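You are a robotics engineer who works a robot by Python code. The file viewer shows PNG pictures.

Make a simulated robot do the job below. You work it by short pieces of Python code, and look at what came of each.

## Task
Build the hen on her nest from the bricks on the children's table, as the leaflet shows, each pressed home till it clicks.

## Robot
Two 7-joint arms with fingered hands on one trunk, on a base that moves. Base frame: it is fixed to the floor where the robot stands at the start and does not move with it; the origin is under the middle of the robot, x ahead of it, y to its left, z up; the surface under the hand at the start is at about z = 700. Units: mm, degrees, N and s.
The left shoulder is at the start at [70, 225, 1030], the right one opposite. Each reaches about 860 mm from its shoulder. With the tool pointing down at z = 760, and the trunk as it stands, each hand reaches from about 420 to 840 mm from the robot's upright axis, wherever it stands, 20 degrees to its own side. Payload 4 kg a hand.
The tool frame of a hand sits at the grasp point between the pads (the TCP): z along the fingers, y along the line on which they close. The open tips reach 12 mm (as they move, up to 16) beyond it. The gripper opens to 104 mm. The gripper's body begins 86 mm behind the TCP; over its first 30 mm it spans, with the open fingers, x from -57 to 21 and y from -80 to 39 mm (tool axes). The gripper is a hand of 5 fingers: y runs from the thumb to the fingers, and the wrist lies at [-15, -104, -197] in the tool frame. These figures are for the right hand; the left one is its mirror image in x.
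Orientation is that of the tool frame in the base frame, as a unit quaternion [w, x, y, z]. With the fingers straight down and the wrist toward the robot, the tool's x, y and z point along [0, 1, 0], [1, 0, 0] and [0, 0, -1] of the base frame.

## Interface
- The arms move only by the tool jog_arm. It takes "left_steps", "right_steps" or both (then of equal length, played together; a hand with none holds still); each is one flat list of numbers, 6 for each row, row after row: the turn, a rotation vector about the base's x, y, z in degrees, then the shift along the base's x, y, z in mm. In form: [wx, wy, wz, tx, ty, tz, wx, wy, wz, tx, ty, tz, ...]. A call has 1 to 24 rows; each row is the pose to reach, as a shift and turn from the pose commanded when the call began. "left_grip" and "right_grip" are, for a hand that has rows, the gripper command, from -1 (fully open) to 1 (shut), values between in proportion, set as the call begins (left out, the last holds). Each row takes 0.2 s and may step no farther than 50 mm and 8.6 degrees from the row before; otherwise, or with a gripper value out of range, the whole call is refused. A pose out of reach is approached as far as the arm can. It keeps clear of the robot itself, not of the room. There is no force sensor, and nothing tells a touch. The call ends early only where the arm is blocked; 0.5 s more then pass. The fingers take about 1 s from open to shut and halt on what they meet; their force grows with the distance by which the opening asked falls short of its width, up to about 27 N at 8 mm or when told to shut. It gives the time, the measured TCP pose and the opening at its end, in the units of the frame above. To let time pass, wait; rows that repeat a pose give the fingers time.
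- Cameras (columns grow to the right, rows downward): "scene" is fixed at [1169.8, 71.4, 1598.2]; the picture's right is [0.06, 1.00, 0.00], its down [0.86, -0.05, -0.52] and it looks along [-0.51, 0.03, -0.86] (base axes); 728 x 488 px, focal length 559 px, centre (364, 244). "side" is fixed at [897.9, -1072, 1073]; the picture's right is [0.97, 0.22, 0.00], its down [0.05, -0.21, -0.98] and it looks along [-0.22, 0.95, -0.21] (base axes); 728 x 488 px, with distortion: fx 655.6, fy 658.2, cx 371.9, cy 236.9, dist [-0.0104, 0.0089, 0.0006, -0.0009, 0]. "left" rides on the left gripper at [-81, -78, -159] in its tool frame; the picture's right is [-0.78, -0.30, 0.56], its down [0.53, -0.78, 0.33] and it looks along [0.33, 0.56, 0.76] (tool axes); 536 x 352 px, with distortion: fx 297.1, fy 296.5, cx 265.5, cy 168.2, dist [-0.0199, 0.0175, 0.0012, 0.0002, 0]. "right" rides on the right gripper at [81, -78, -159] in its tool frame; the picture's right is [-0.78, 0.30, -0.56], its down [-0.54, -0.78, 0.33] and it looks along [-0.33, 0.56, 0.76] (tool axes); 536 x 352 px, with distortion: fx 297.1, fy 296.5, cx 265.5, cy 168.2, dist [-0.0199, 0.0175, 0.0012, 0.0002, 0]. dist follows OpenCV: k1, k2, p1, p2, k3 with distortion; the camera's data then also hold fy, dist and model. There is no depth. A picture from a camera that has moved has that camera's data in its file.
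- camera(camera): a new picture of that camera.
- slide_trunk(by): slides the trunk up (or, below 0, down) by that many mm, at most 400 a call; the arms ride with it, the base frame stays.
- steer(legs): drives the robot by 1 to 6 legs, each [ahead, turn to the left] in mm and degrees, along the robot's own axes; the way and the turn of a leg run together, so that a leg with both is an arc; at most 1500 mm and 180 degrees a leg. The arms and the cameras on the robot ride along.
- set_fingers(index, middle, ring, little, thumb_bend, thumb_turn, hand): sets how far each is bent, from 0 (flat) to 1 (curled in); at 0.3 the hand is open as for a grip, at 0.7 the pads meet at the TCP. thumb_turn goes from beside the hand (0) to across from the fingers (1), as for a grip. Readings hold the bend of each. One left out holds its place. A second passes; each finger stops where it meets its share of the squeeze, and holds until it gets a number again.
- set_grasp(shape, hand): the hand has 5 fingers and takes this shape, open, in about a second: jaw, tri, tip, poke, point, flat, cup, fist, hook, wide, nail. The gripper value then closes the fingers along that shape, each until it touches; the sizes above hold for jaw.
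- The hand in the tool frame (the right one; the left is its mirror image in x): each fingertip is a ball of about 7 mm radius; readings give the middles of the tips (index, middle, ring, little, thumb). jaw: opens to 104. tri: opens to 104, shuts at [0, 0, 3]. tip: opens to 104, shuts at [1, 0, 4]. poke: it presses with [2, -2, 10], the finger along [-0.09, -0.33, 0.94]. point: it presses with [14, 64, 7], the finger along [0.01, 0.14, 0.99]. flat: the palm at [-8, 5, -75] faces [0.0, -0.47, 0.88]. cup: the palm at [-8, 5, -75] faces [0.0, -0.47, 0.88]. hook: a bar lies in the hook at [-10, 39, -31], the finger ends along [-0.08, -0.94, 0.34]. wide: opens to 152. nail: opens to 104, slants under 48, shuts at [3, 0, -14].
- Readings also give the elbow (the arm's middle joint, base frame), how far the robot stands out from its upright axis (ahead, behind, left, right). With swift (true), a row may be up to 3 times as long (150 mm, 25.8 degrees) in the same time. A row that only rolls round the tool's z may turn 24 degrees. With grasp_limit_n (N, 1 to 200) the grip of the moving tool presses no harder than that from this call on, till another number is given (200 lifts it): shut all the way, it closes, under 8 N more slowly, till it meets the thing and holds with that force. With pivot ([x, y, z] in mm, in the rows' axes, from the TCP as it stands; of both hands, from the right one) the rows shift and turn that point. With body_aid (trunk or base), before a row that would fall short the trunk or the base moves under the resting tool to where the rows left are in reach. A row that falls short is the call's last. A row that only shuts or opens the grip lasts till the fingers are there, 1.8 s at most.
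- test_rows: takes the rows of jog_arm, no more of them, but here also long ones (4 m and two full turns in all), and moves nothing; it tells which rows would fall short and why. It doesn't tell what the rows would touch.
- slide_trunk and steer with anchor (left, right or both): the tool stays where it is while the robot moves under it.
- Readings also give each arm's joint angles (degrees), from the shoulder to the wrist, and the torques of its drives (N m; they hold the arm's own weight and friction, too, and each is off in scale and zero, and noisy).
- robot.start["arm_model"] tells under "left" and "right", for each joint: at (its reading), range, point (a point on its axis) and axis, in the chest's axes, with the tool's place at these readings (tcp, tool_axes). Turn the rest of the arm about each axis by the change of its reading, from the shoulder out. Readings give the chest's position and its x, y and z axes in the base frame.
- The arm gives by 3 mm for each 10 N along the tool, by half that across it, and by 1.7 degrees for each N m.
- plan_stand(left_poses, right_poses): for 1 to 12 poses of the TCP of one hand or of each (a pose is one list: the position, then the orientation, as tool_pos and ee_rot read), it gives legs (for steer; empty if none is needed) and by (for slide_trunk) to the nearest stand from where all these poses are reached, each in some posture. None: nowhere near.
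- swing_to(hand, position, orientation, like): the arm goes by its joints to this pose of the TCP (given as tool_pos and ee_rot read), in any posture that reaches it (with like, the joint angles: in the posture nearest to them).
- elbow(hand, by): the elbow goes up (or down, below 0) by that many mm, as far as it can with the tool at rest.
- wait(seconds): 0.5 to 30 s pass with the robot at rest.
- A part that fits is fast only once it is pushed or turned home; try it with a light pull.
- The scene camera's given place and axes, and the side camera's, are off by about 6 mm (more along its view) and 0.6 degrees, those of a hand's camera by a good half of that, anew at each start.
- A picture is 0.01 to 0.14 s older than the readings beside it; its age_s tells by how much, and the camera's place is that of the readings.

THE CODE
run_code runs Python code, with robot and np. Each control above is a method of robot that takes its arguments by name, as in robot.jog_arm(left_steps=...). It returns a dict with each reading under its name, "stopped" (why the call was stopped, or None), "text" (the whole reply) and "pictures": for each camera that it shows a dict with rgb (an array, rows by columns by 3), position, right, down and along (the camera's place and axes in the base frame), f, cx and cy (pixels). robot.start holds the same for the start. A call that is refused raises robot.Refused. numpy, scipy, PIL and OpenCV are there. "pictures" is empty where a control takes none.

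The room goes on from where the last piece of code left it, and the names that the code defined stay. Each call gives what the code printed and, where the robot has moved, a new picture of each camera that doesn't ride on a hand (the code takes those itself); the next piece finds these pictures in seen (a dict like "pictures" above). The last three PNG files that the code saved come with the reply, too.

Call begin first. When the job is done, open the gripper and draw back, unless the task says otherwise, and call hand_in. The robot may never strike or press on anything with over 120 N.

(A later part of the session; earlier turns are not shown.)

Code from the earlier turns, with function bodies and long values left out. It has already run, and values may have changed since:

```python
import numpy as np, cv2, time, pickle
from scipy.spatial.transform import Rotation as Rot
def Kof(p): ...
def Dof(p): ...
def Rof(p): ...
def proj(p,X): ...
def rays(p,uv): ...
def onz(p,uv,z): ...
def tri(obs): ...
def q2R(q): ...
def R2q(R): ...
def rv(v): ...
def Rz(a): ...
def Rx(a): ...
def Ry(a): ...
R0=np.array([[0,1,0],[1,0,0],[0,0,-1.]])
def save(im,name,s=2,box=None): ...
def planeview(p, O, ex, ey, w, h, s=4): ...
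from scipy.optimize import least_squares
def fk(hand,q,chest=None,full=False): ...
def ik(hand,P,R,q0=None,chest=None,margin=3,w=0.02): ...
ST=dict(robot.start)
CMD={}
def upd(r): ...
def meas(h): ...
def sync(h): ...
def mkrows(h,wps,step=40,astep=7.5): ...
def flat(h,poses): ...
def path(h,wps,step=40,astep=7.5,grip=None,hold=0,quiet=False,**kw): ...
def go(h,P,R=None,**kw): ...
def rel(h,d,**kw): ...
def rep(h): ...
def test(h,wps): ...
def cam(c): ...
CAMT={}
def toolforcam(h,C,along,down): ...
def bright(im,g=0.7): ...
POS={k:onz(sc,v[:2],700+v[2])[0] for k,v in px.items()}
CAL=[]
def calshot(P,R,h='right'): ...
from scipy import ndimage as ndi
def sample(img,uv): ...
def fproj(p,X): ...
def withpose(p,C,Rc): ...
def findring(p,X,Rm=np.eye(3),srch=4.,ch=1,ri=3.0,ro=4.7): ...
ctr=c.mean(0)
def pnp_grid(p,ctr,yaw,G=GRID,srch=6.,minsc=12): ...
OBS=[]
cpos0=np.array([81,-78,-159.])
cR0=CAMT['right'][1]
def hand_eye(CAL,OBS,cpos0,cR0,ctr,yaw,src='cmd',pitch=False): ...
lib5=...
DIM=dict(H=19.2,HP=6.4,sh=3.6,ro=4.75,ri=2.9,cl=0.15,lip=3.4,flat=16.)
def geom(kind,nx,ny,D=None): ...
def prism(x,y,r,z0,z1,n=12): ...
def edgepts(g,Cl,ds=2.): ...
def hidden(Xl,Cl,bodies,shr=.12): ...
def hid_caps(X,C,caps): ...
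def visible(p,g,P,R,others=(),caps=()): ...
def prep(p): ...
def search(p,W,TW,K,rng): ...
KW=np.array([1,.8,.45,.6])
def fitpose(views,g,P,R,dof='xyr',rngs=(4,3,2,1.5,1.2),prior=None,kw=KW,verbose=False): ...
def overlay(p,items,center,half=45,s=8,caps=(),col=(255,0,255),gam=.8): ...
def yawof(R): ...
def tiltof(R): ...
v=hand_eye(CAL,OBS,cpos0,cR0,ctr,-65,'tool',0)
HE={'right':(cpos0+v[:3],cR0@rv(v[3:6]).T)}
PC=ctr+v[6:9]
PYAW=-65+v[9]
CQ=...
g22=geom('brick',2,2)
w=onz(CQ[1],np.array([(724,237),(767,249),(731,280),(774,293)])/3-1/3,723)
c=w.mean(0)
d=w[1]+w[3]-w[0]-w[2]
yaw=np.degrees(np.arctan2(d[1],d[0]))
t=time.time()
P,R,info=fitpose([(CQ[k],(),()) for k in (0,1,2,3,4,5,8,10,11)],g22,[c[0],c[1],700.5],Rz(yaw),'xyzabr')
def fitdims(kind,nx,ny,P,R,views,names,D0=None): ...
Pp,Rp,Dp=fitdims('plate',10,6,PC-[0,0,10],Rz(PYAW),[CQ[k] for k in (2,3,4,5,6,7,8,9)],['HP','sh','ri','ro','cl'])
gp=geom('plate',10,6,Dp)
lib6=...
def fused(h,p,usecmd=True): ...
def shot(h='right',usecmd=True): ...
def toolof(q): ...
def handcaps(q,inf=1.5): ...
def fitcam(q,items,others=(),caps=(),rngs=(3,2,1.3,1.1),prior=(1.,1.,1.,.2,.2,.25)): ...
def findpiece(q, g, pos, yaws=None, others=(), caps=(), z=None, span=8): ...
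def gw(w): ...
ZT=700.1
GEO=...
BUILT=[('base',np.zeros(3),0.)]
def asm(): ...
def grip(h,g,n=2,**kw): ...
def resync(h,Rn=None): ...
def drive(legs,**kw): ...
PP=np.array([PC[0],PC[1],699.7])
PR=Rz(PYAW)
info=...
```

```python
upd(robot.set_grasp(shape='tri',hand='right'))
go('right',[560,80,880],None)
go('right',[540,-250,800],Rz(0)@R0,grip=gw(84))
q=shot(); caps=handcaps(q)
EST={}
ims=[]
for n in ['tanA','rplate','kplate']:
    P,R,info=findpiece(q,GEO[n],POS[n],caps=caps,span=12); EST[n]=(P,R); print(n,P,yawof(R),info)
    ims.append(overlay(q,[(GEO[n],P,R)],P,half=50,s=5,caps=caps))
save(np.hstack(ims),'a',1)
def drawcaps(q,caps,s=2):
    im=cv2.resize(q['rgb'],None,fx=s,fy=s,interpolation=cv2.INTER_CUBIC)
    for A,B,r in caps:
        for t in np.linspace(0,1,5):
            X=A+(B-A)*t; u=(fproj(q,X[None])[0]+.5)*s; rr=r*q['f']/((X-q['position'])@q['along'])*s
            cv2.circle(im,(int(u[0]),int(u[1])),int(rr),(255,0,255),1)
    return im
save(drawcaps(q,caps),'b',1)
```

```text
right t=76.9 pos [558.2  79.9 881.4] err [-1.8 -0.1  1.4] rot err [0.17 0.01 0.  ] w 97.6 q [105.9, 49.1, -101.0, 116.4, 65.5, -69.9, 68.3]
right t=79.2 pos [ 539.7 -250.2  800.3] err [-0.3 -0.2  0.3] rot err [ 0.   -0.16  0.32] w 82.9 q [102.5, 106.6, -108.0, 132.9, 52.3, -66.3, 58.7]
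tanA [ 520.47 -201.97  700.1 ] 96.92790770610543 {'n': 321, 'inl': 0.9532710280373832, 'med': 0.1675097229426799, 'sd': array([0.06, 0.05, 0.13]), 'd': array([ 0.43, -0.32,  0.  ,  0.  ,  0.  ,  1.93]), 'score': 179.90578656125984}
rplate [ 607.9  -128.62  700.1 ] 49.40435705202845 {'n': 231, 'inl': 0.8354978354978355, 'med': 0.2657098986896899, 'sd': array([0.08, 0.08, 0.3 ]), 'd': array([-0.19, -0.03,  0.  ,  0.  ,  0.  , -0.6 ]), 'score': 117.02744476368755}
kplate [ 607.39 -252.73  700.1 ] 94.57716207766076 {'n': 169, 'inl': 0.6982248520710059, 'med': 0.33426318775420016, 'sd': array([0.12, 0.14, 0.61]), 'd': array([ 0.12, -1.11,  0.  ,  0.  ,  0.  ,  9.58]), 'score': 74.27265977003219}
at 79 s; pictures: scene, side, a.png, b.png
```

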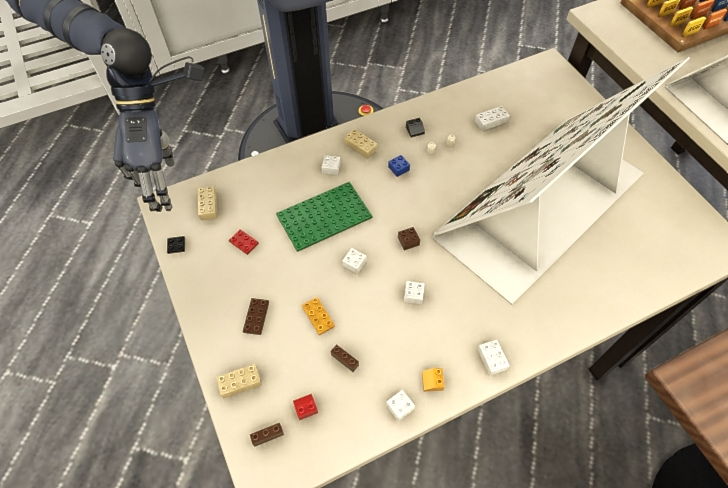

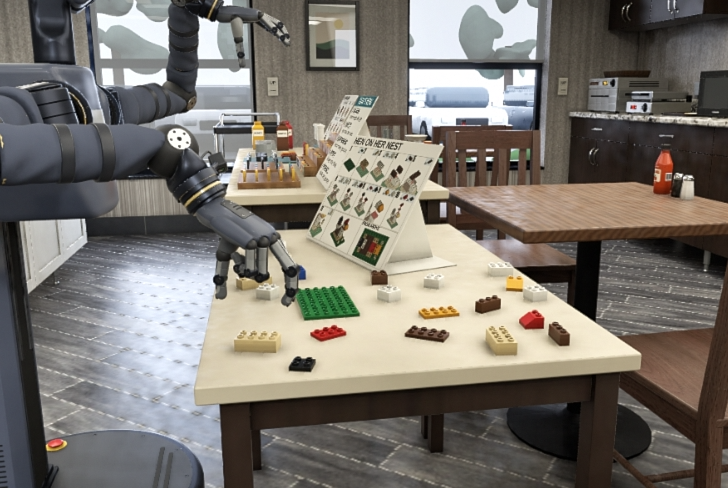

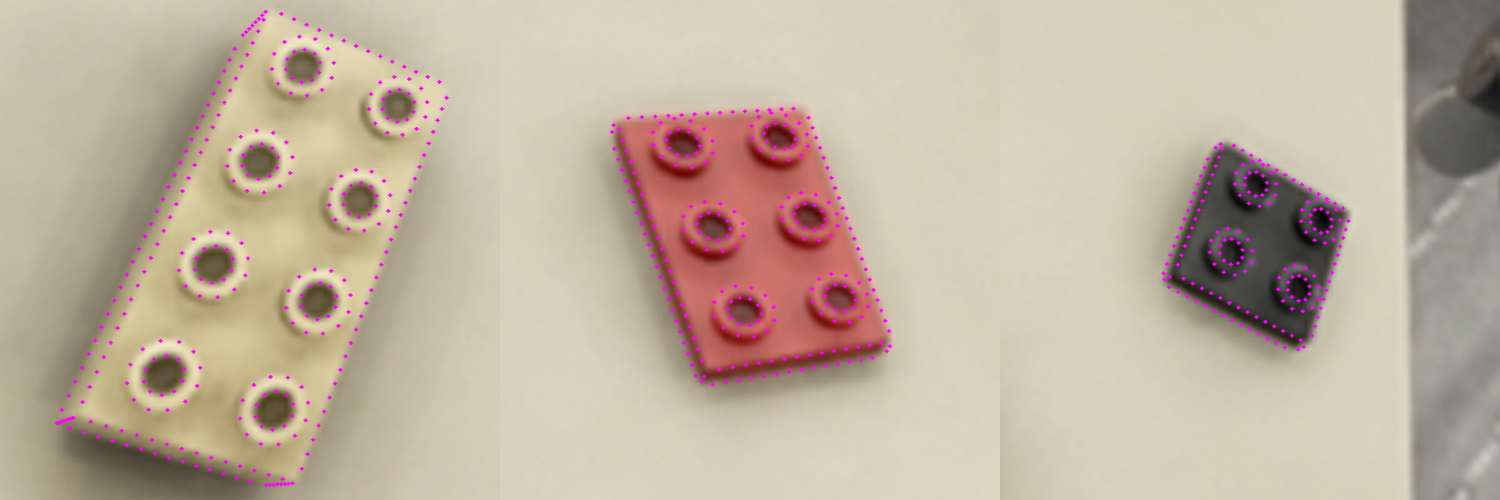

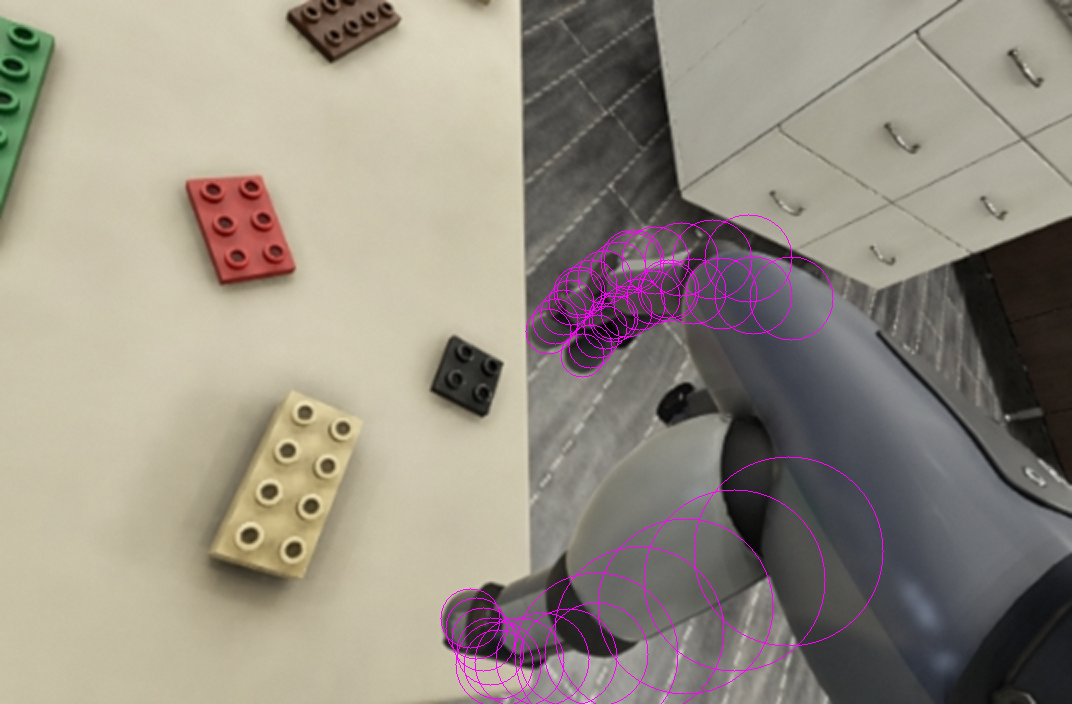

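```python
print('cabinet floor corners',onz(q,[(341,96),(438,143),(328,0)],0))
lib7=r'''
def handcaps(q,inf=1.5):
    P,R=toolof(q); t=q['tips']; sx=1 if q['cam']=='right' else -1; out=[]
    def add(pts,rs):
        for A,B,r in zip(pts[:-1],pts[1:],rs): out.append((P+R@np.array(A,float),P+R@np.array(B,float),r+inf))
    th=t[4]; add([th,[th[0],.72*th[1]-16.5,-21],[0,-34+.25*th[1],-53]],[7,9]); add([[0,-32+.2*th[1],-64],[-2*sx,-22,-88]],[16])
    for k in range(2 if q['shape']=='tri' else 1):
        f=t[k]; add([f,[f[0],.8*f[1]+18,-10],np.array([f[0],34+.5*f[1],-37]),[f[0],33,-85]],[7,8,9])
    if q['shape']!='tri': add([[-9*sx,30,-28],[-9*sx,0,-28]],[9])
    return out
def graspR(Rp,near):
    # tool yaw with the tool's y along the piece's local y, nearest to near
    y=yawof(Rp)+90; y=(y-near+90)%180-90+near; return y
def servo_to(q,Pt,Rt,h='right',**kw):
    # move so that the actual tool pose (from picture q) becomes Pt,Rt
    P,R=toolof(q); Pc,Rc=q['cmd']; return go(h,Pc+(np.array(Pt)-P),Rt@R.T@Rc,**kw)
def piece_in_tool(q,P,R):
    Pt,Rt=toolof(q); return Rt.T@(P-Pt),Rt.T@R
'''
open('lib7.py','w').write(lib7); exec(lib7)
n='tanA'; P,R=EST[n]; yaw=graspR(R,10); Rt=Rz(yaw)@R0
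go('right',[P[0],P[1],ZT+45],Rt)
q=shot(); caps=handcaps(q); P,R,info=fitpose([(q,(),caps)],GEO[n],P,R,'xyr'); print(P,yawof(R),info); yaw=graspR(R,10); Rt=Rz(yaw)@R0
servo_to(q,[P[0],P[1],ZT+17],Rt,step=12)
q=shot(); caps=handcaps(q); P,R,info=fitpose([(q,(),caps)],GEO[n],P,R,'xyr'); print(P,yawof(R),info,toolof(q)[0]); print(q['tips'])
save(overlay(q,[(GEO[n],P,R)],P+[0,0,10],half=90,s=5,caps=caps),'a',1); save(drawcaps(q,caps),'b',1)
```

```text
cabinet floor corners [[ 1941.06  -878.01     0.  ]
 [ 2376.1  -1921.61    -0.  ]
 [ 2720.    -560.99    -0.  ]]
right t=80.7 pos [ 517.7 -201.5  747.2] err [-2.77  0.47  2.1 ] rot err [-0.25  0.07 -0.12] w 82.9 q [96.5, 99.4, -116.9, 135.7, 38.7, -59.5, 70.1]
[ 519.2  -203.04  700.1 ] 97.04097927568489 {'n': 291, 'inl': 0.9209621993127147, 'med': 0.12740963734688066, 'sd': array([0.06, 0.06, 0.16]), 'd': array([-1.27, -1.07,  0.  ,  0.  ,  0.  ,  0.11]), 'score': 154.66882930111683}
right t=81.9 pos [ 521.  -201.7  716.8] err [-0.55  2.06  1.64] rot err [-0.06  0.06  0.16] w 82.9 q [93.4, 97.2, -120.4, 132.9, 32.6, -54.8, 74.7]
[ 518.9  -201.89  700.1 ] 97.03298337877868 {'n': 286, 'inl': 0.8706293706293706, 'med': 0.1900768053994108, 'sd': array([0.06, 0.06, 0.14]), 'd': array([-0.3 ,  1.15,  0.  ,  0.  ,  0.  , -0.01]), 'score': 141.26788739934636} [ 520.87 -201.76  716.5 ]
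[[  7.9  49.1   4.5]
 [ -8.9  49.1   4.2]
 [-25.   -7.9 -55.5]
 [-36.6  -7.8 -62.6]
 [  0.  -49.7   3. ]]
at 82 s; pictures: scene, side, a.png, b.png
```

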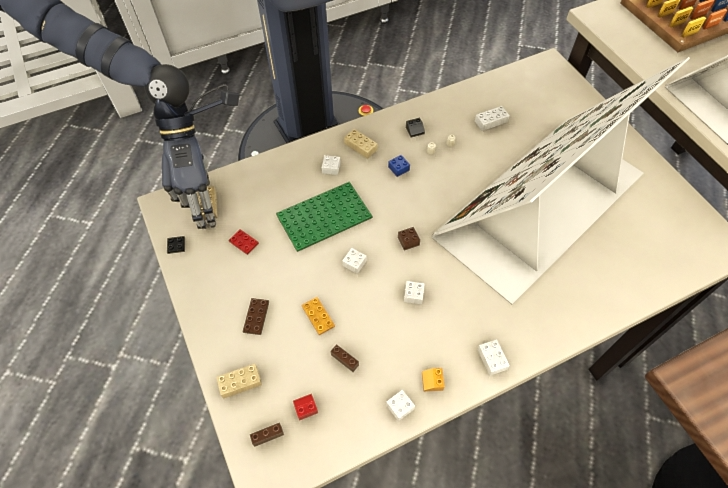

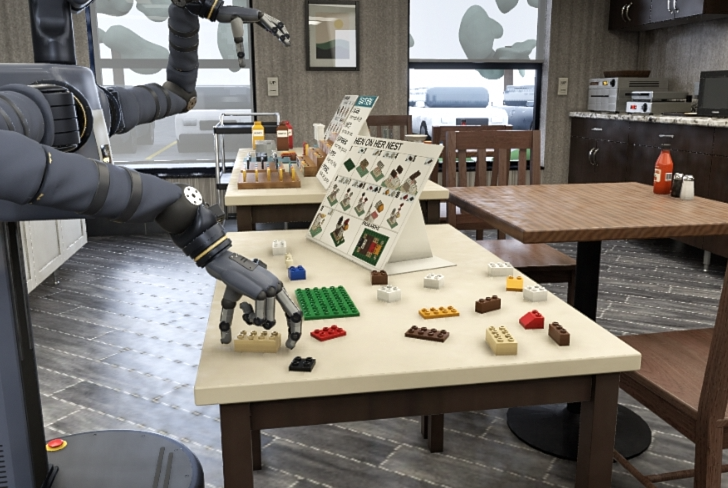

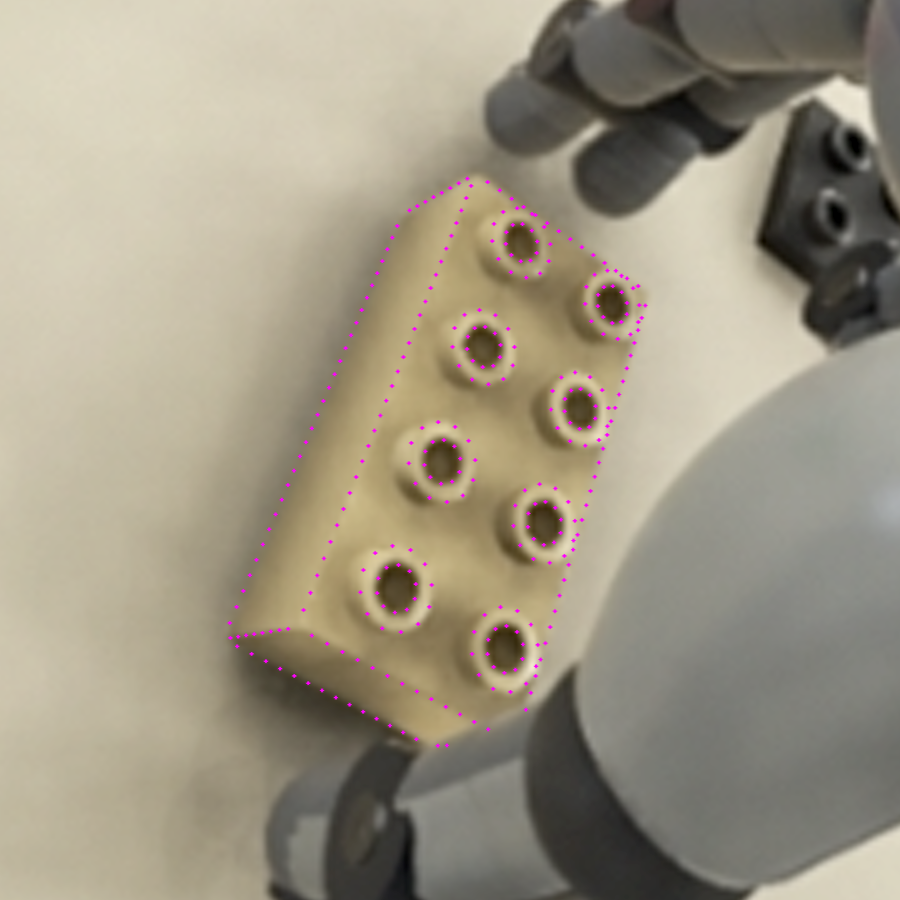

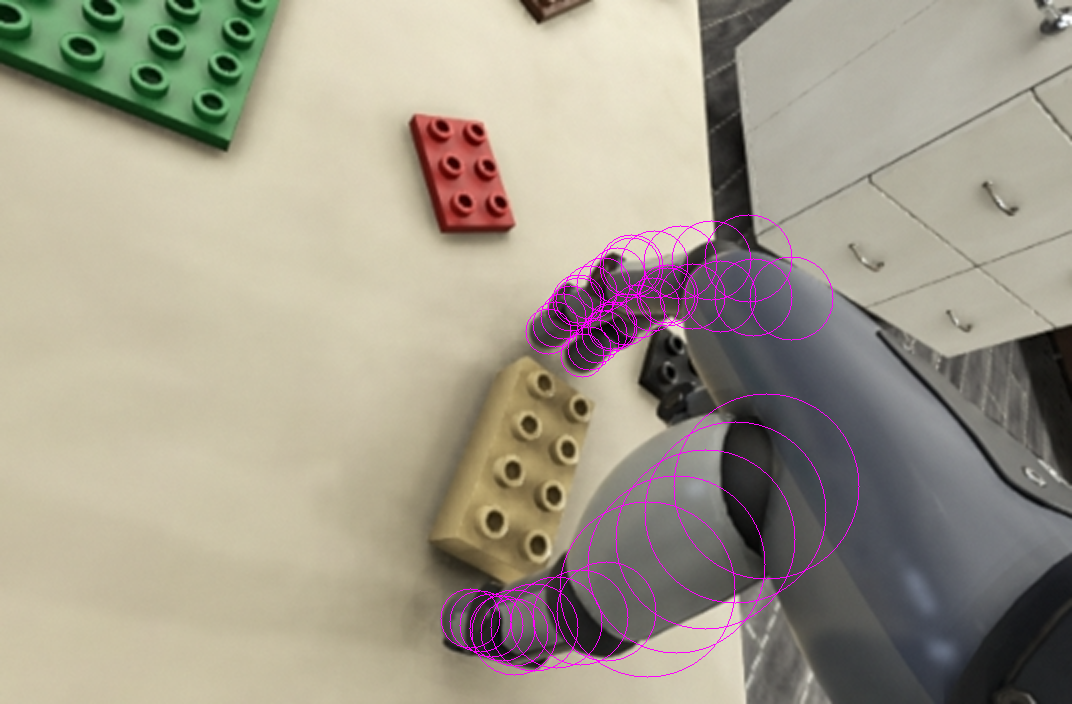

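```python
lib8=r'''
def shot(h='right',free=True):
    p=cam(h); P,R=fused(h,p,False)
    if free and np.linalg.norm(P-CMD[h][0])<5:
        Pc,Rc=CMD[h]; CMD[h]=(Pc+.25*(P-Pc),Rot.from_rotvec(.25*Rot.from_matrix(R@Rc.T).as_rotvec()).as_matrix()@Rc)
        P,R=fused(h,p,True)
    q=withpose(p,P+R@HE[h][0],HE[h][1]@R.T); q['cmd']=CMD[h]; q['shape']=ST[h+'_shape']; q['raw']=p; p['cmd']=CMD[h]; return q
def eul(R): return np.round(np.r_[tiltof(R),yawof(R)],2)
def inhand(q,g,P,R,dof='xyzabr',prior=None,rngs=(4,3,2,1.5,1.2),others=(),tag=''):
    caps=handcaps(q); P,R,info=fitpose([(q,others,caps)],g,P,R,dof,prior=prior,rngs=rngs); t,Rr=piece_in_tool(q,P,R)
    print(tag,'in tool',t,eul(R0@Rr),'| world',P,eul(R),'n',info['n'],'inl %.2f'%info['inl'],'sd',info['sd']); return P,R,t,Rr
def ov(q,items,half=75,s=5,center=None):
    if center is None: center=items[0][1]+[0,0,10]
    return overlay(q,items,center,half=half,s=s,caps=handcaps(q) if q['cam'] in HE else ())
'''
open('lib8.py','w').write(lib8); exec(lib8)
servo_to(q,[P[0],P[1],ZT+17],Rz(graspR(R,10))@R0)
q0=shot(); P,R,t,Rr=inhand(q0,GEO[n],P,R,'xyr',tag='open'); inhand(q0,GEO[n],P,R,tag='open6')
r=grip('right',1,n=6,grasp_limit_n=18); print(r['right_width'],r['right_fingertips'],r['stopped'])
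q1=shot(); P,R,t,Rr=inhand(q1,GEO[n],P,R,tag='closed')
rel('right',[0,0,30],step=8)
q2=shot(); Pt,Rt=toolof(q2); P,R,t,Rr=inhand(q2,GEO[n],Pt+Rt@t,Rt@Rr,tag='lifted'); print(ST['right_width'],ST['right_fingertips'])
save(np.hstack([ov(q2,[(GEO[n],P,R)]),ov(q1,[(GEO[n],toolof(q1)[0]+toolof(q1)[1]@t,toolof(q1)[1]@Rr)])]),'a',1)
```

```text
right t=82.5 pos [ 519.2 -203.   716.1] err [-0.38  0.88  0.33] rot err [ 0.07  0.   -0.06] w 82.9 q [93.3, 97.4, -120.4, 133.2, 32.3, -55.3, 75.3]
open in tool [ 0.63 -1.03 16.37] [-0.09  0.04 90.1 ] | world [ 518.61 -202.49  700.1 ] [-0.   0.  96.9] n 289 inl 0.79 sd [0.07 0.06 0.15]
open6 in tool [-0.06 -0.37 17.7 ] [ 0.09 -0.05 90.29] | world [ 519.35 -203.09  698.77] [ 0.19 -0.07 97.09] n 293 inl 0.89 sd [0.26 0.23 0.42 0.4  0.33 0.19]
56.2 [[9.3, 35.1, 4.1], [-7.9, 35.7, 4.1], [-24.9, -7.1, -62.9], [-35.7, -7.7, -69.6], [-0.1, -37.2, 2.8]] None
closed in tool [-0.34 -0.92 17.84] [-0.77 -0.59 91.51] | world [ 518.8  -203.33  698.66] [-0.59 -0.69 98.31] n 242 inl 0.88 sd [0.49 0.39 0.72 0.44 0.57 0.32]
right t=85.9 pos [ 518.7 -202.9  747.3] err [-0.94  0.44  1.11] rot err [ 0.02 -0.03 -0.02] w 54.9 q [94.9, 100.0, -115.0, 135.6, 39.3, -58.9, 69.5]
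lifted in tool [-0.85 -0.59 18.5 ] [-0.98 -1.   91.81] | world [ 518.66 -203.73  728.94] [-0.74 -1.14 98.62] n 254 inl 0.93 sd [0.4  0.33 0.59 0.4  0.49 0.25]
54.9 [[9.5, 33.8, 4.1], [-7.9, 35.7, 4.1], [-24.8, -5.0, -65.4], [-36.7, -5.5, -70.4], [-0.1, -37.2, 2.8]]
at 86 s; pictures: scene, side, a.png
```

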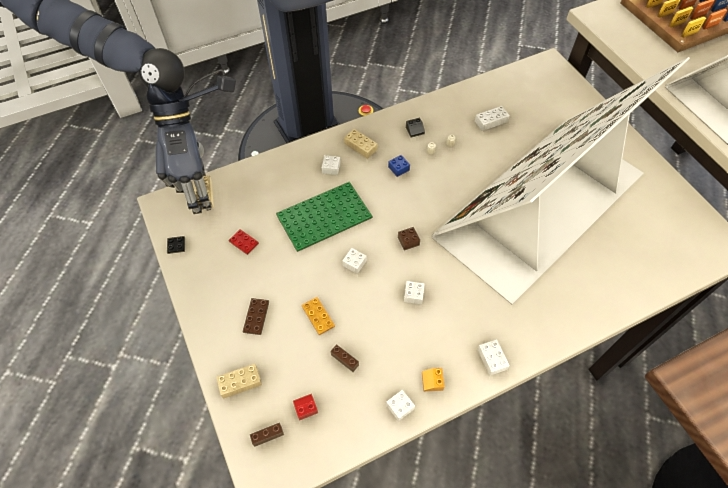

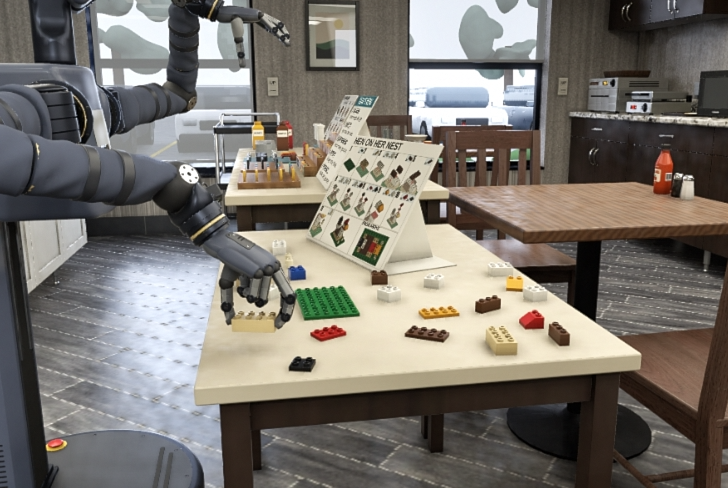

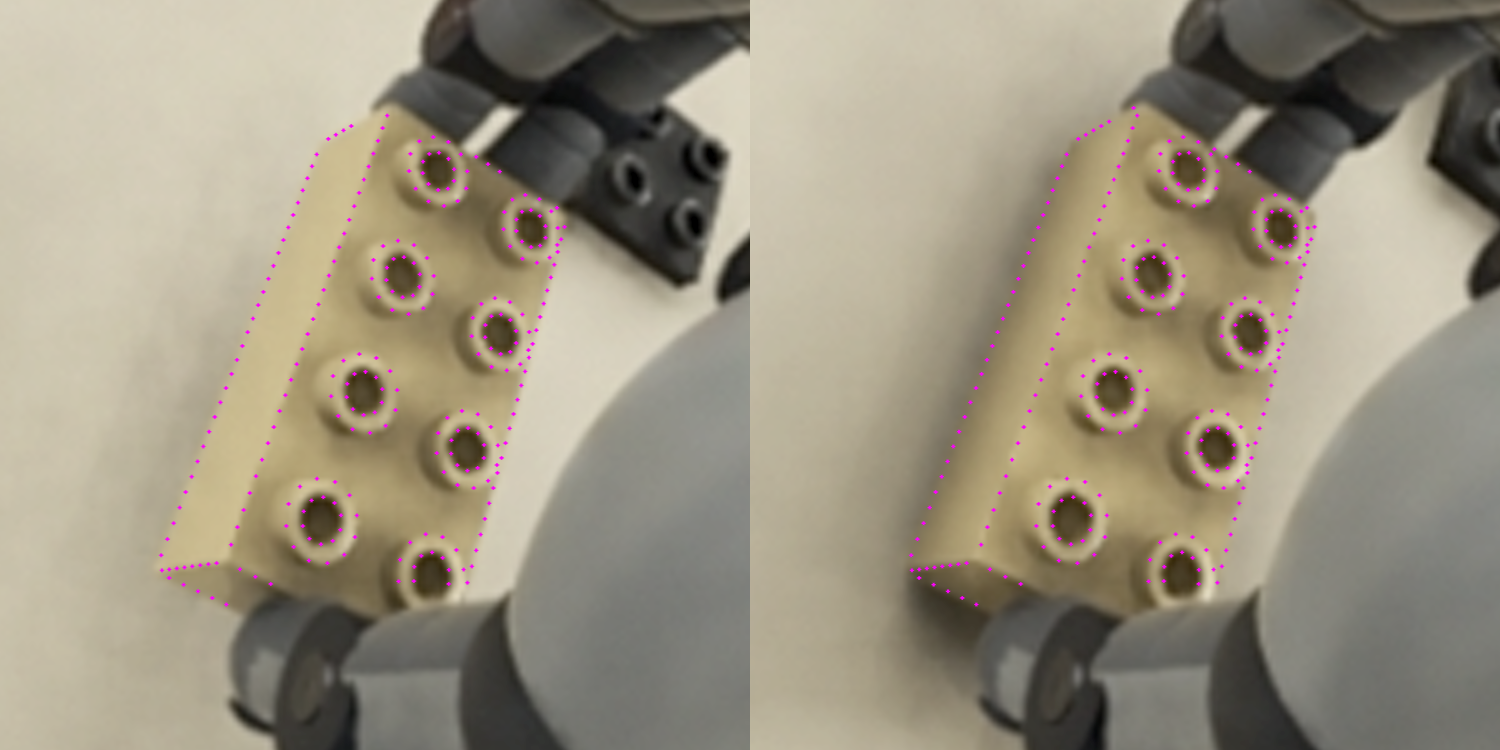

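```python
lib9=r'''
HOLD={}
def symfix(g,Rr,Rt_nom,Rd):
    # choose among the piece's symmetric labelings the one that needs the tool nearest to Rt_nom
    st=360 if g['kind']=='slope' else (90 if g['a']==g['b'] else 180)
    c=[Rr@Rz(a) for a in range(0,360,st)]
    return min(c,key=lambda x:np.linalg.norm(Rot.from_matrix(Rd@x.T@Rt_nom.T).as_rotvec()))
def settarget(n,t,Rr,loc,yaw=0,toolyaw=90):
    Rd=PR@Rz(yaw); HOLD.update(n=n,t=np.array(t),Rr=symfix(GEO[n],Rr,PR@Rz(toolyaw)@R0,Rd),loc=np.array(loc,float),yaw=yaw)
def tpose(off=(0,0,0)):
    Rd=PR@Rz(HOLD['yaw']); Pd=PP+PR@(HOLD['loc']+np.array(off,float)); Rt=Rd@HOLD['Rr'].T; return Pd-Rt@HOLD['t'],Rt
CPRI=(3,3,.8,.15,.15,.8)
def look(free=True,prior=(1,1,.5,.7,.7,2),update=True,tag='',rngs=(3,2,1.5,1.2)):
    q=shot(free=free); g=GEO[HOLD['n']]; Pt,Rt=toolof(q); caps=handcaps(q); raw=Pt
    q,info=fitcam(q,asm(),[(g,Pt+Rt@HOLD['t'],Rt@HOLD['Rr'])],caps,prior=CPRI); Pt,Rt=toolof(q)
    P,R,i2=fitpose([(q,asm(),caps)],g,Pt+Rt@HOLD['t'],Rt@HOLD['Rr'],'xyzabr',prior=prior,rngs=rngs); t,Rr=piece_in_tool(q,P,R)
    e=PR.T@(P-PP)-HOLD['loc']; er=eul(PR.T@R@Rz(-HOLD['yaw']))
    print(tag,'ERR',e,'ang',er,'| t',t,'inl %.2f/%d'%(i2['inl'],i2['n']),'| cam',info['d'][[0,1,2,5]],info['inl'],info['n'],'| defl',Pt-q['cmd'][0],'w',ST['right_width'])
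    if update: HOLD['t'],HOLD['Rr']=t,Rr
    HOLD.update(q=q,P=P,R=R,e=e,er=er); return q
def correct(off,**kw):
    Pt,Rt=tpose(off); return servo_to(HOLD['q'],Pt,Rt,quiet=True,**kw)
def show(name='a',half=85,s=5):
    q=HOLD['q']; im=ov(q,[(GEO[HOLD['n']],HOLD['P'],HOLD['R'])]+asm(),half,s); im2=overlay(q,[],HOLD['P']+[0,0,10],half=half,s=s); save(np.hstack([im,im2]),name,1)
'''
open('lib9.py','w').write(lib9); exec(lib9)
settarget('tanA',(t+np.array([.2,-.7,17]))/2,Rr,[16,0,6.4])
Pt,Rt=tpose([0,0,15]); print(Pt,eul(Rt@R0))
path('right',[(CMD['right'][0]+[0,0,30],None),(Pt+[0,0,35],Rt)]); go('right',Pt,Rt,step=15)
look(); correct([0,0,8]); look(); correct([0,0,6.5]); look(); show()
```

```text
[564.96   7.35 738.84] [ 0.49  1.31 23.7 ]
right t=87.7 pos [564.4   6.3 773.7] err [-0.56 -1.05 -0.14] rot err [-0.06 -0.22 -0.12] w 54.9 q [97.2, 59.3, -112.2, 120.7, 48.6, -60.8, 77.3]
right t=88.7 pos [565.8   7.4 738.5] err [ 0.84  0.05 -0.34] rot err [-0.25 -0.1  -0.02] w 54.8 q [92.3, 58.1, -112.9, 118.8, 43.2, -58.6, 80.0]
 ERR [ 0.74  0.2  14.93] ang [-0.27 -0.19 -1.21] | t [-0.19 -1.12 17.64] inl 0.84/264 | cam [ 0.42 -0.73  0.06 -0.03] 0.8 1028 | defl [ 0.77 -0.57 -0.1 ] w 54.8
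 ERR [-0.1  -0.18  8.12] ang [-0.27 -0.    0.34] | t [-0.17 -1.32 17.39] inl 0.85/273 | cam [ 0.45 -0.24  0.51  0.13] 0.8 989 | defl [ 0.66 -0.43  0.03] w 54.8
 ERR [-0.36 -0.65  6.99] ang [-0.05 -0.16  0.29] | t [-0.28 -1.49 17.14] inl 0.95/273 | cam [ 0.56 -0.08  0.56  0.02] 0.8 978 | defl [ 0.18 -0.13  0.38] w 54.8
at 91 s; pictures: scene, side, a.png
```

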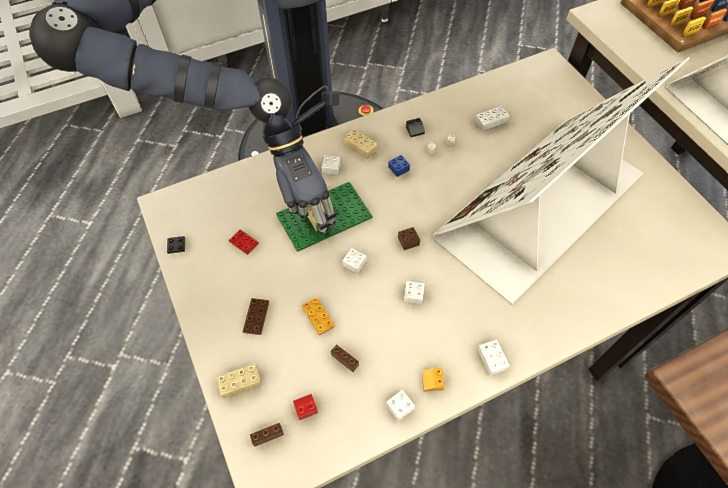

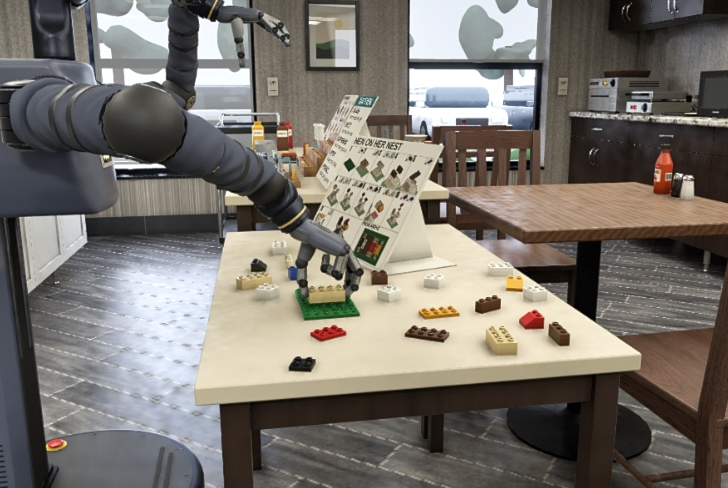

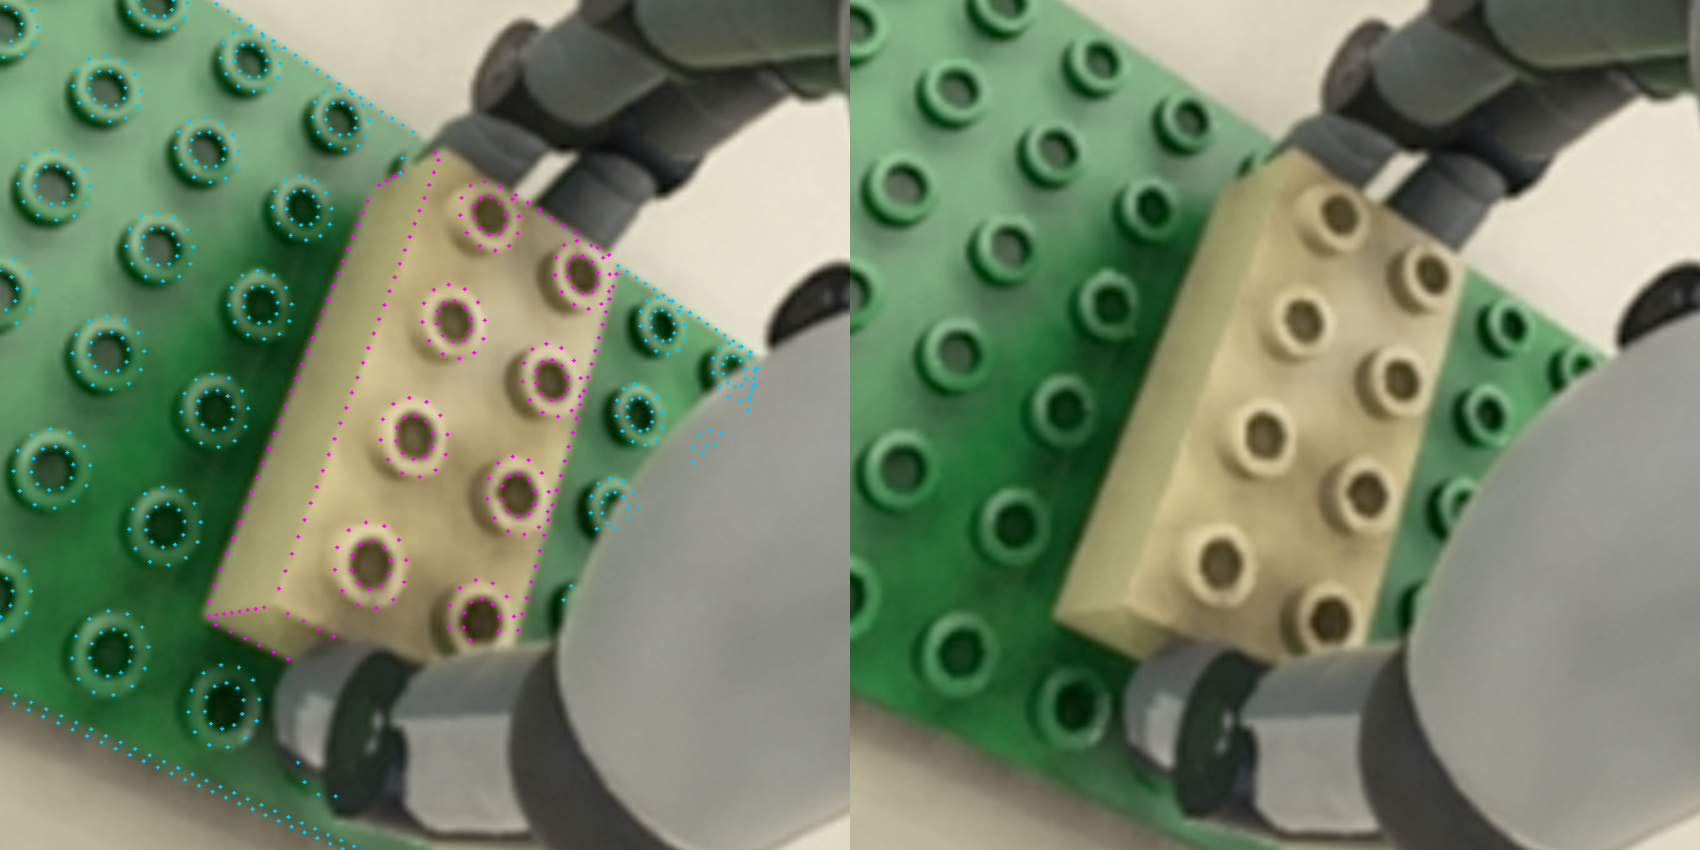

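```python
correct([0,0,4.5]); look(free=False)
for k in range(5):
    rel('right',[0,0,-2],quiet=True); look(free=False)
show()
```

```text
ERR [-0.05  0.22  4.33] ang [-0.07 -0.07 -0.23] | t [-0.16 -1.57 16.96] inl 0.96/276 | cam [-0.04 -0.23  1.    0.03] 0.8 980 | defl [ 0.47 -0.02  0.02] w 54.8
 ERR [ 0.18 -0.01  3.87] ang [-0.17 -0.23  0.03] | t [-0.36 -1.68 16.79] inl 0.94/275 | cam [-0.94 -1.36  0.14  0.02] 0.81 990 | defl [ 0.37 -0.09  1.4 ] w 54.8
 ERR [ 0.17 -0.    3.58] ang [-0.13 -0.32  0.04] | t [-0.4  -1.76 16.59] inl 0.95/277 | cam [-0.92 -1.35  0.15 -0.03] 0.79 985 | defl [ 0.4  -0.03  2.91] w 54.8
 ERR [ 0.2  -0.02  3.48] ang [ 0.01 -0.56  0.08] | t [-0.6  -1.81 16.37] inl 0.96/278 | cam [-0.06 -0.03  0.74 -0.02] 0.79 977 | defl [0.32 0.13 4.59] w 54.9
 ERR [0.32 0.03 3.18] ang [ 0.13 -0.59  0.1 ] | t [-0.65 -1.81 16.19] inl 0.96/278 | cam [-0.06 -0.04  0.61 -0.02] 0.8 970 | defl [0.37 0.08 6.12] w 54.8
 ERR [0.23 0.08 2.99] ang [ 0.13 -0.96  0.08] | t [-0.97 -2.03 15.88] inl 0.94/279 | cam [ 0.8  -0.09  0.57 -0.02] 0.81 961 | defl [0.43 0.57 7.63] w 55.2
at 94 s; pictures: scene, side, a.png
```

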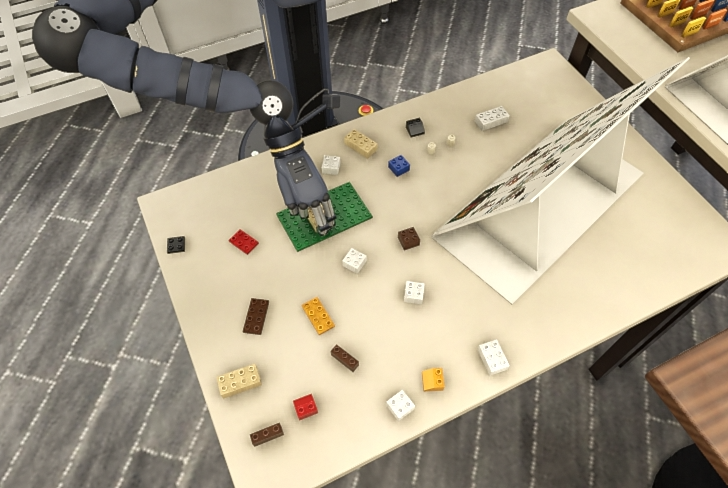

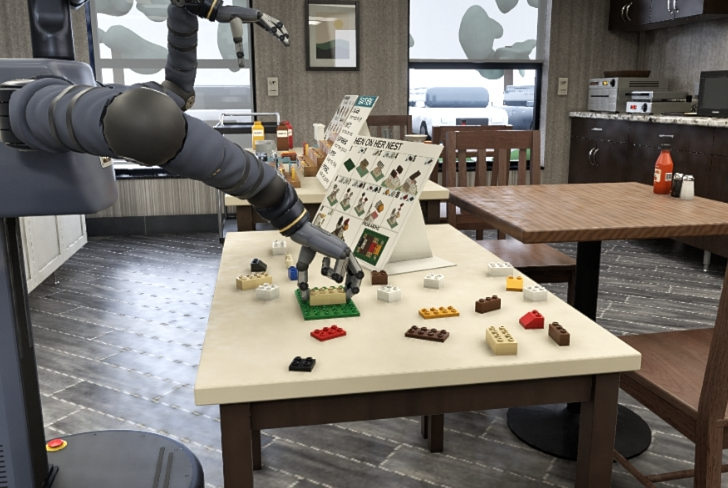

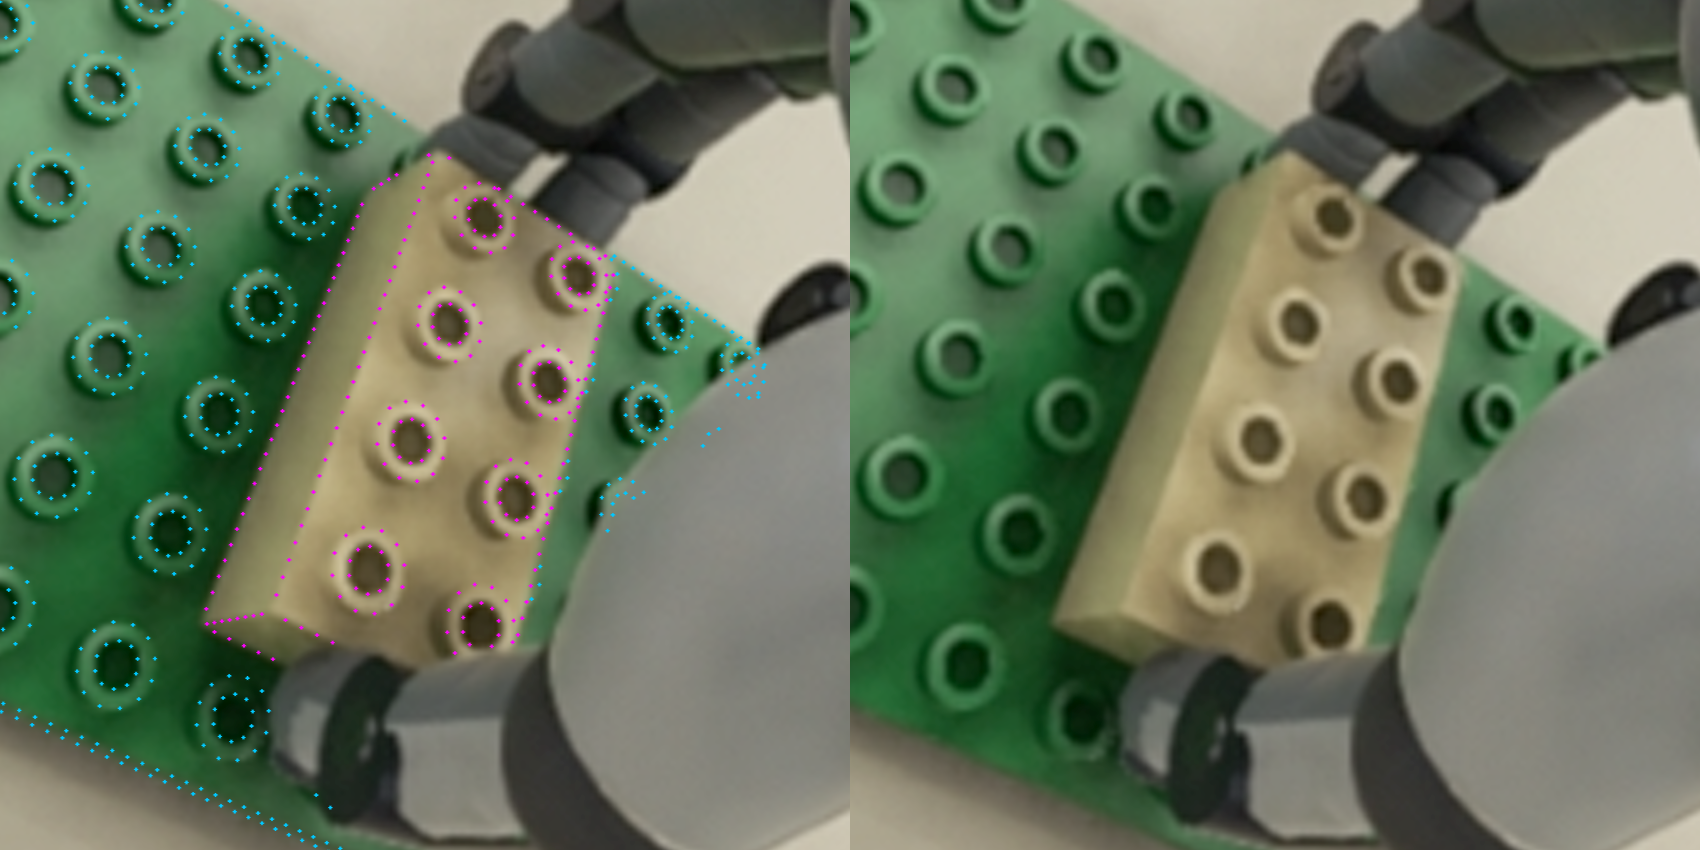

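```python
for k in range(5):
    rel('right',[0,0,-2],quiet=True,grasp_limit_n=27); t0=HOLD['t'].copy(); look(free=False)
    if HOLD['e'][2]<0.7 or abs(HOLD['t'][2]-t0[2])>1.5: break
show()
```

```text
ERR [ 0.16 -0.    2.88] ang [ 0.13 -1.42  0.14] | t [-1.11 -1.54 15.49] inl 0.96/283 | cam [ 0.63  0.34 -0.14  0.05] 0.81 965 | defl [-0.19  0.52  9.13] w 52.3
 ERR [ 0.15 -0.07  0.56] ang [-0.02 -1.23  0.11] | t [-0.95 -1.69 15.47] inl 0.95/286 | cam [-0.05 -0.04  0.44  0.04] 0.79 984 | defl [-0.06  0.41  8.8 ] w 51.7
at 95 s; pictures: scene, side, a.png
```

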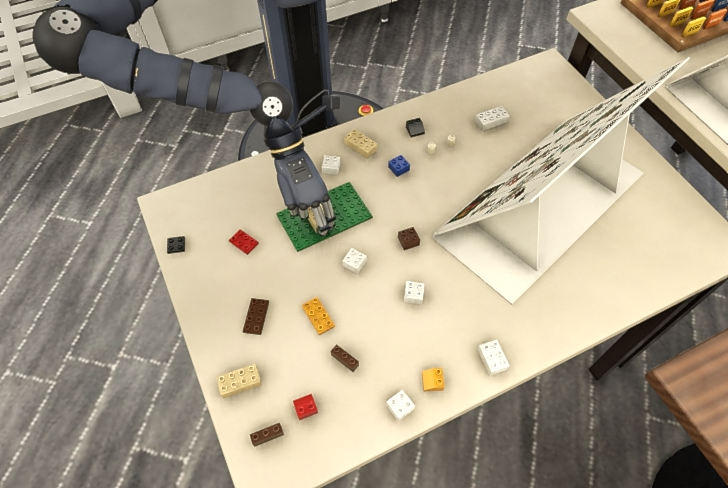

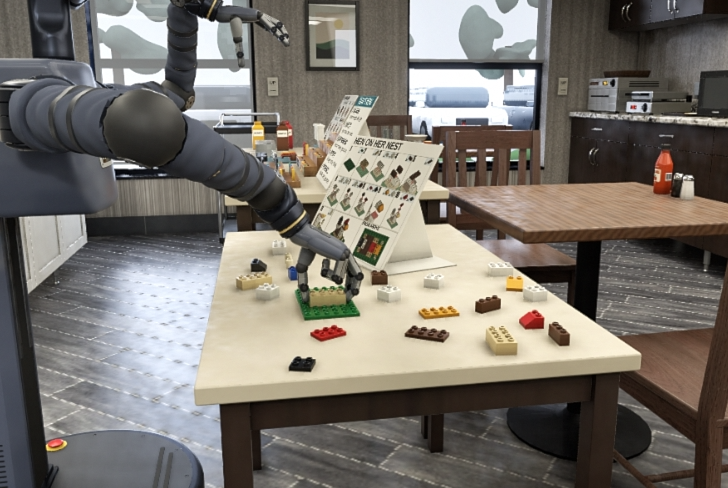

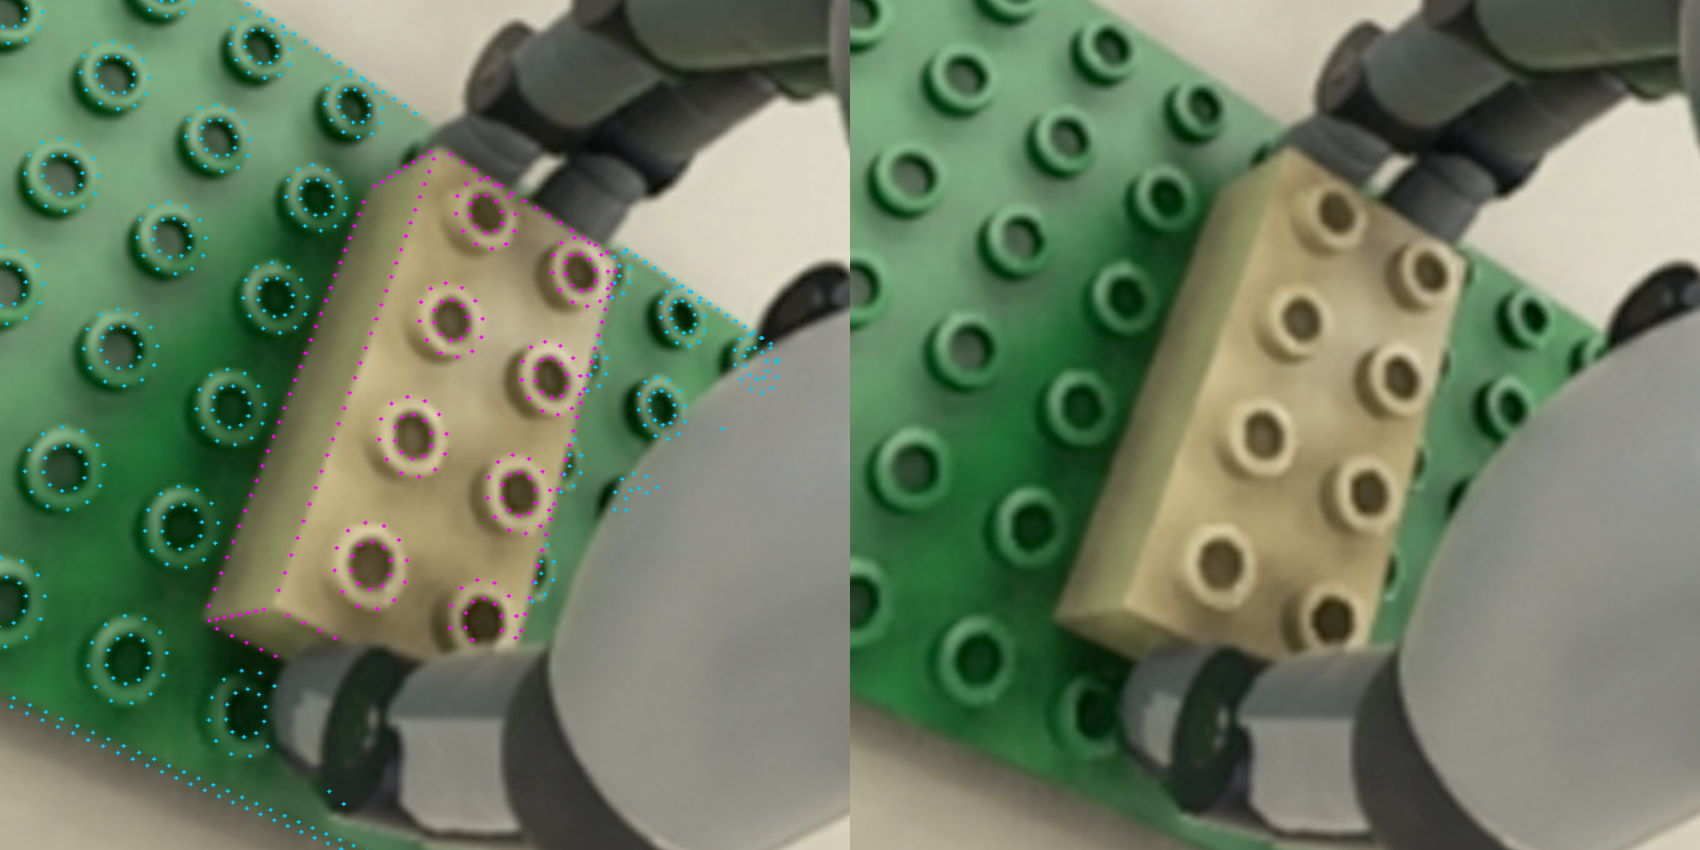

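```python
for k in range(2):
    rel('right',[0,0,-2],quiet=True); look(free=False)
dz=toolof(HOLD['q'])[0][2]-CMD['right'][0][2]
rel('right',[0,0,dz-1.5],quiet=True,step=5); look(free=False)
grip('right',gw(80),n=4)
rel('right',[0,0,25],quiet=True,step=10)
lib10=r'''
def verify(n=None,loc=None,yaw=None,q=None,tag='',dof='xyzabr'):
    n=n or HOLD['n']; loc=HOLD['loc'] if loc is None else np.array(loc,float); yaw=HOLD['yaw'] if yaw is None else yaw
    q=q or shot(); g=GEO[n]; caps=handcaps(q); it=(g,PP+PR@loc,PR@Rz(yaw)); A=[a for a,b in zip(asm(),BUILT) if b[0]!=n]
    q,info=fitcam(q,A,[it],caps,prior=CPRI)
    P,R,i2=fitpose([(q,A,caps)],*it,dof,rngs=(4,3,2,1.5,1.2)); Pz,Rz_,i3=fitpose([(q,A,caps)],*it,'z',rngs=(5,4,3,2,1.5,1.2))
    print(tag,n,'6dof',PR.T@(P-PP)-loc,eul(PR.T@R@Rz(-yaw)),'inl %.2f'%i2['inl'],'| z only %.2f inl %.2f'%(Pz[2]-it[1][2],i3['inl']),'| cam',info['d'][[0,1,2,5]],info['inl'])
    return q,it,A
'''
open('lib10.py','w').write(lib10); exec(lib10)
q,it,A=verify(); save(np.hstack([ov(q,[it]+A),overlay(q,[],it[1]+[0,0,10],75,5)]),'a',1)
```

```text
ERR [ 0.12 -0.07  0.55] ang [-0.07 -1.17 -0.01] | t [-0.98 -1.8  15.45] inl 0.97/279 | cam [-0.14  0.05  0.4   0.  ] 0.78 980 | defl [ 0.    0.5  10.76] w 51.2
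 ERR [ 0.1  -0.06  0.56] ang [-0.   -1.05  0.04] | t [-0.97 -2.   15.36] inl 0.96/281 | cam [-0.08 -0.22  0.46 -0.07] 0.8 971 | defl [ 0.2   0.56 12.69] w 51.2
 ERR [-0.04 -0.3   0.87] ang [-0.25 -1.15 -0.11] | t [-0.45 -2.07 15.61] inl 0.96/276 | cam [-0.23 -0.55  0.32 -0.06] 0.77 980 | defl [0.28 0.21 2.03] w 51.5
 tanA 6dof [0.23 0.02 0.42] [ 0.   -1.25  0.02] inl 0.90 | z only 0.16 inl 0.87 | cam [-0.11 -0.81  0.81  0.  ] 0.82
at 99 s; pictures: scene, side, a.png
```

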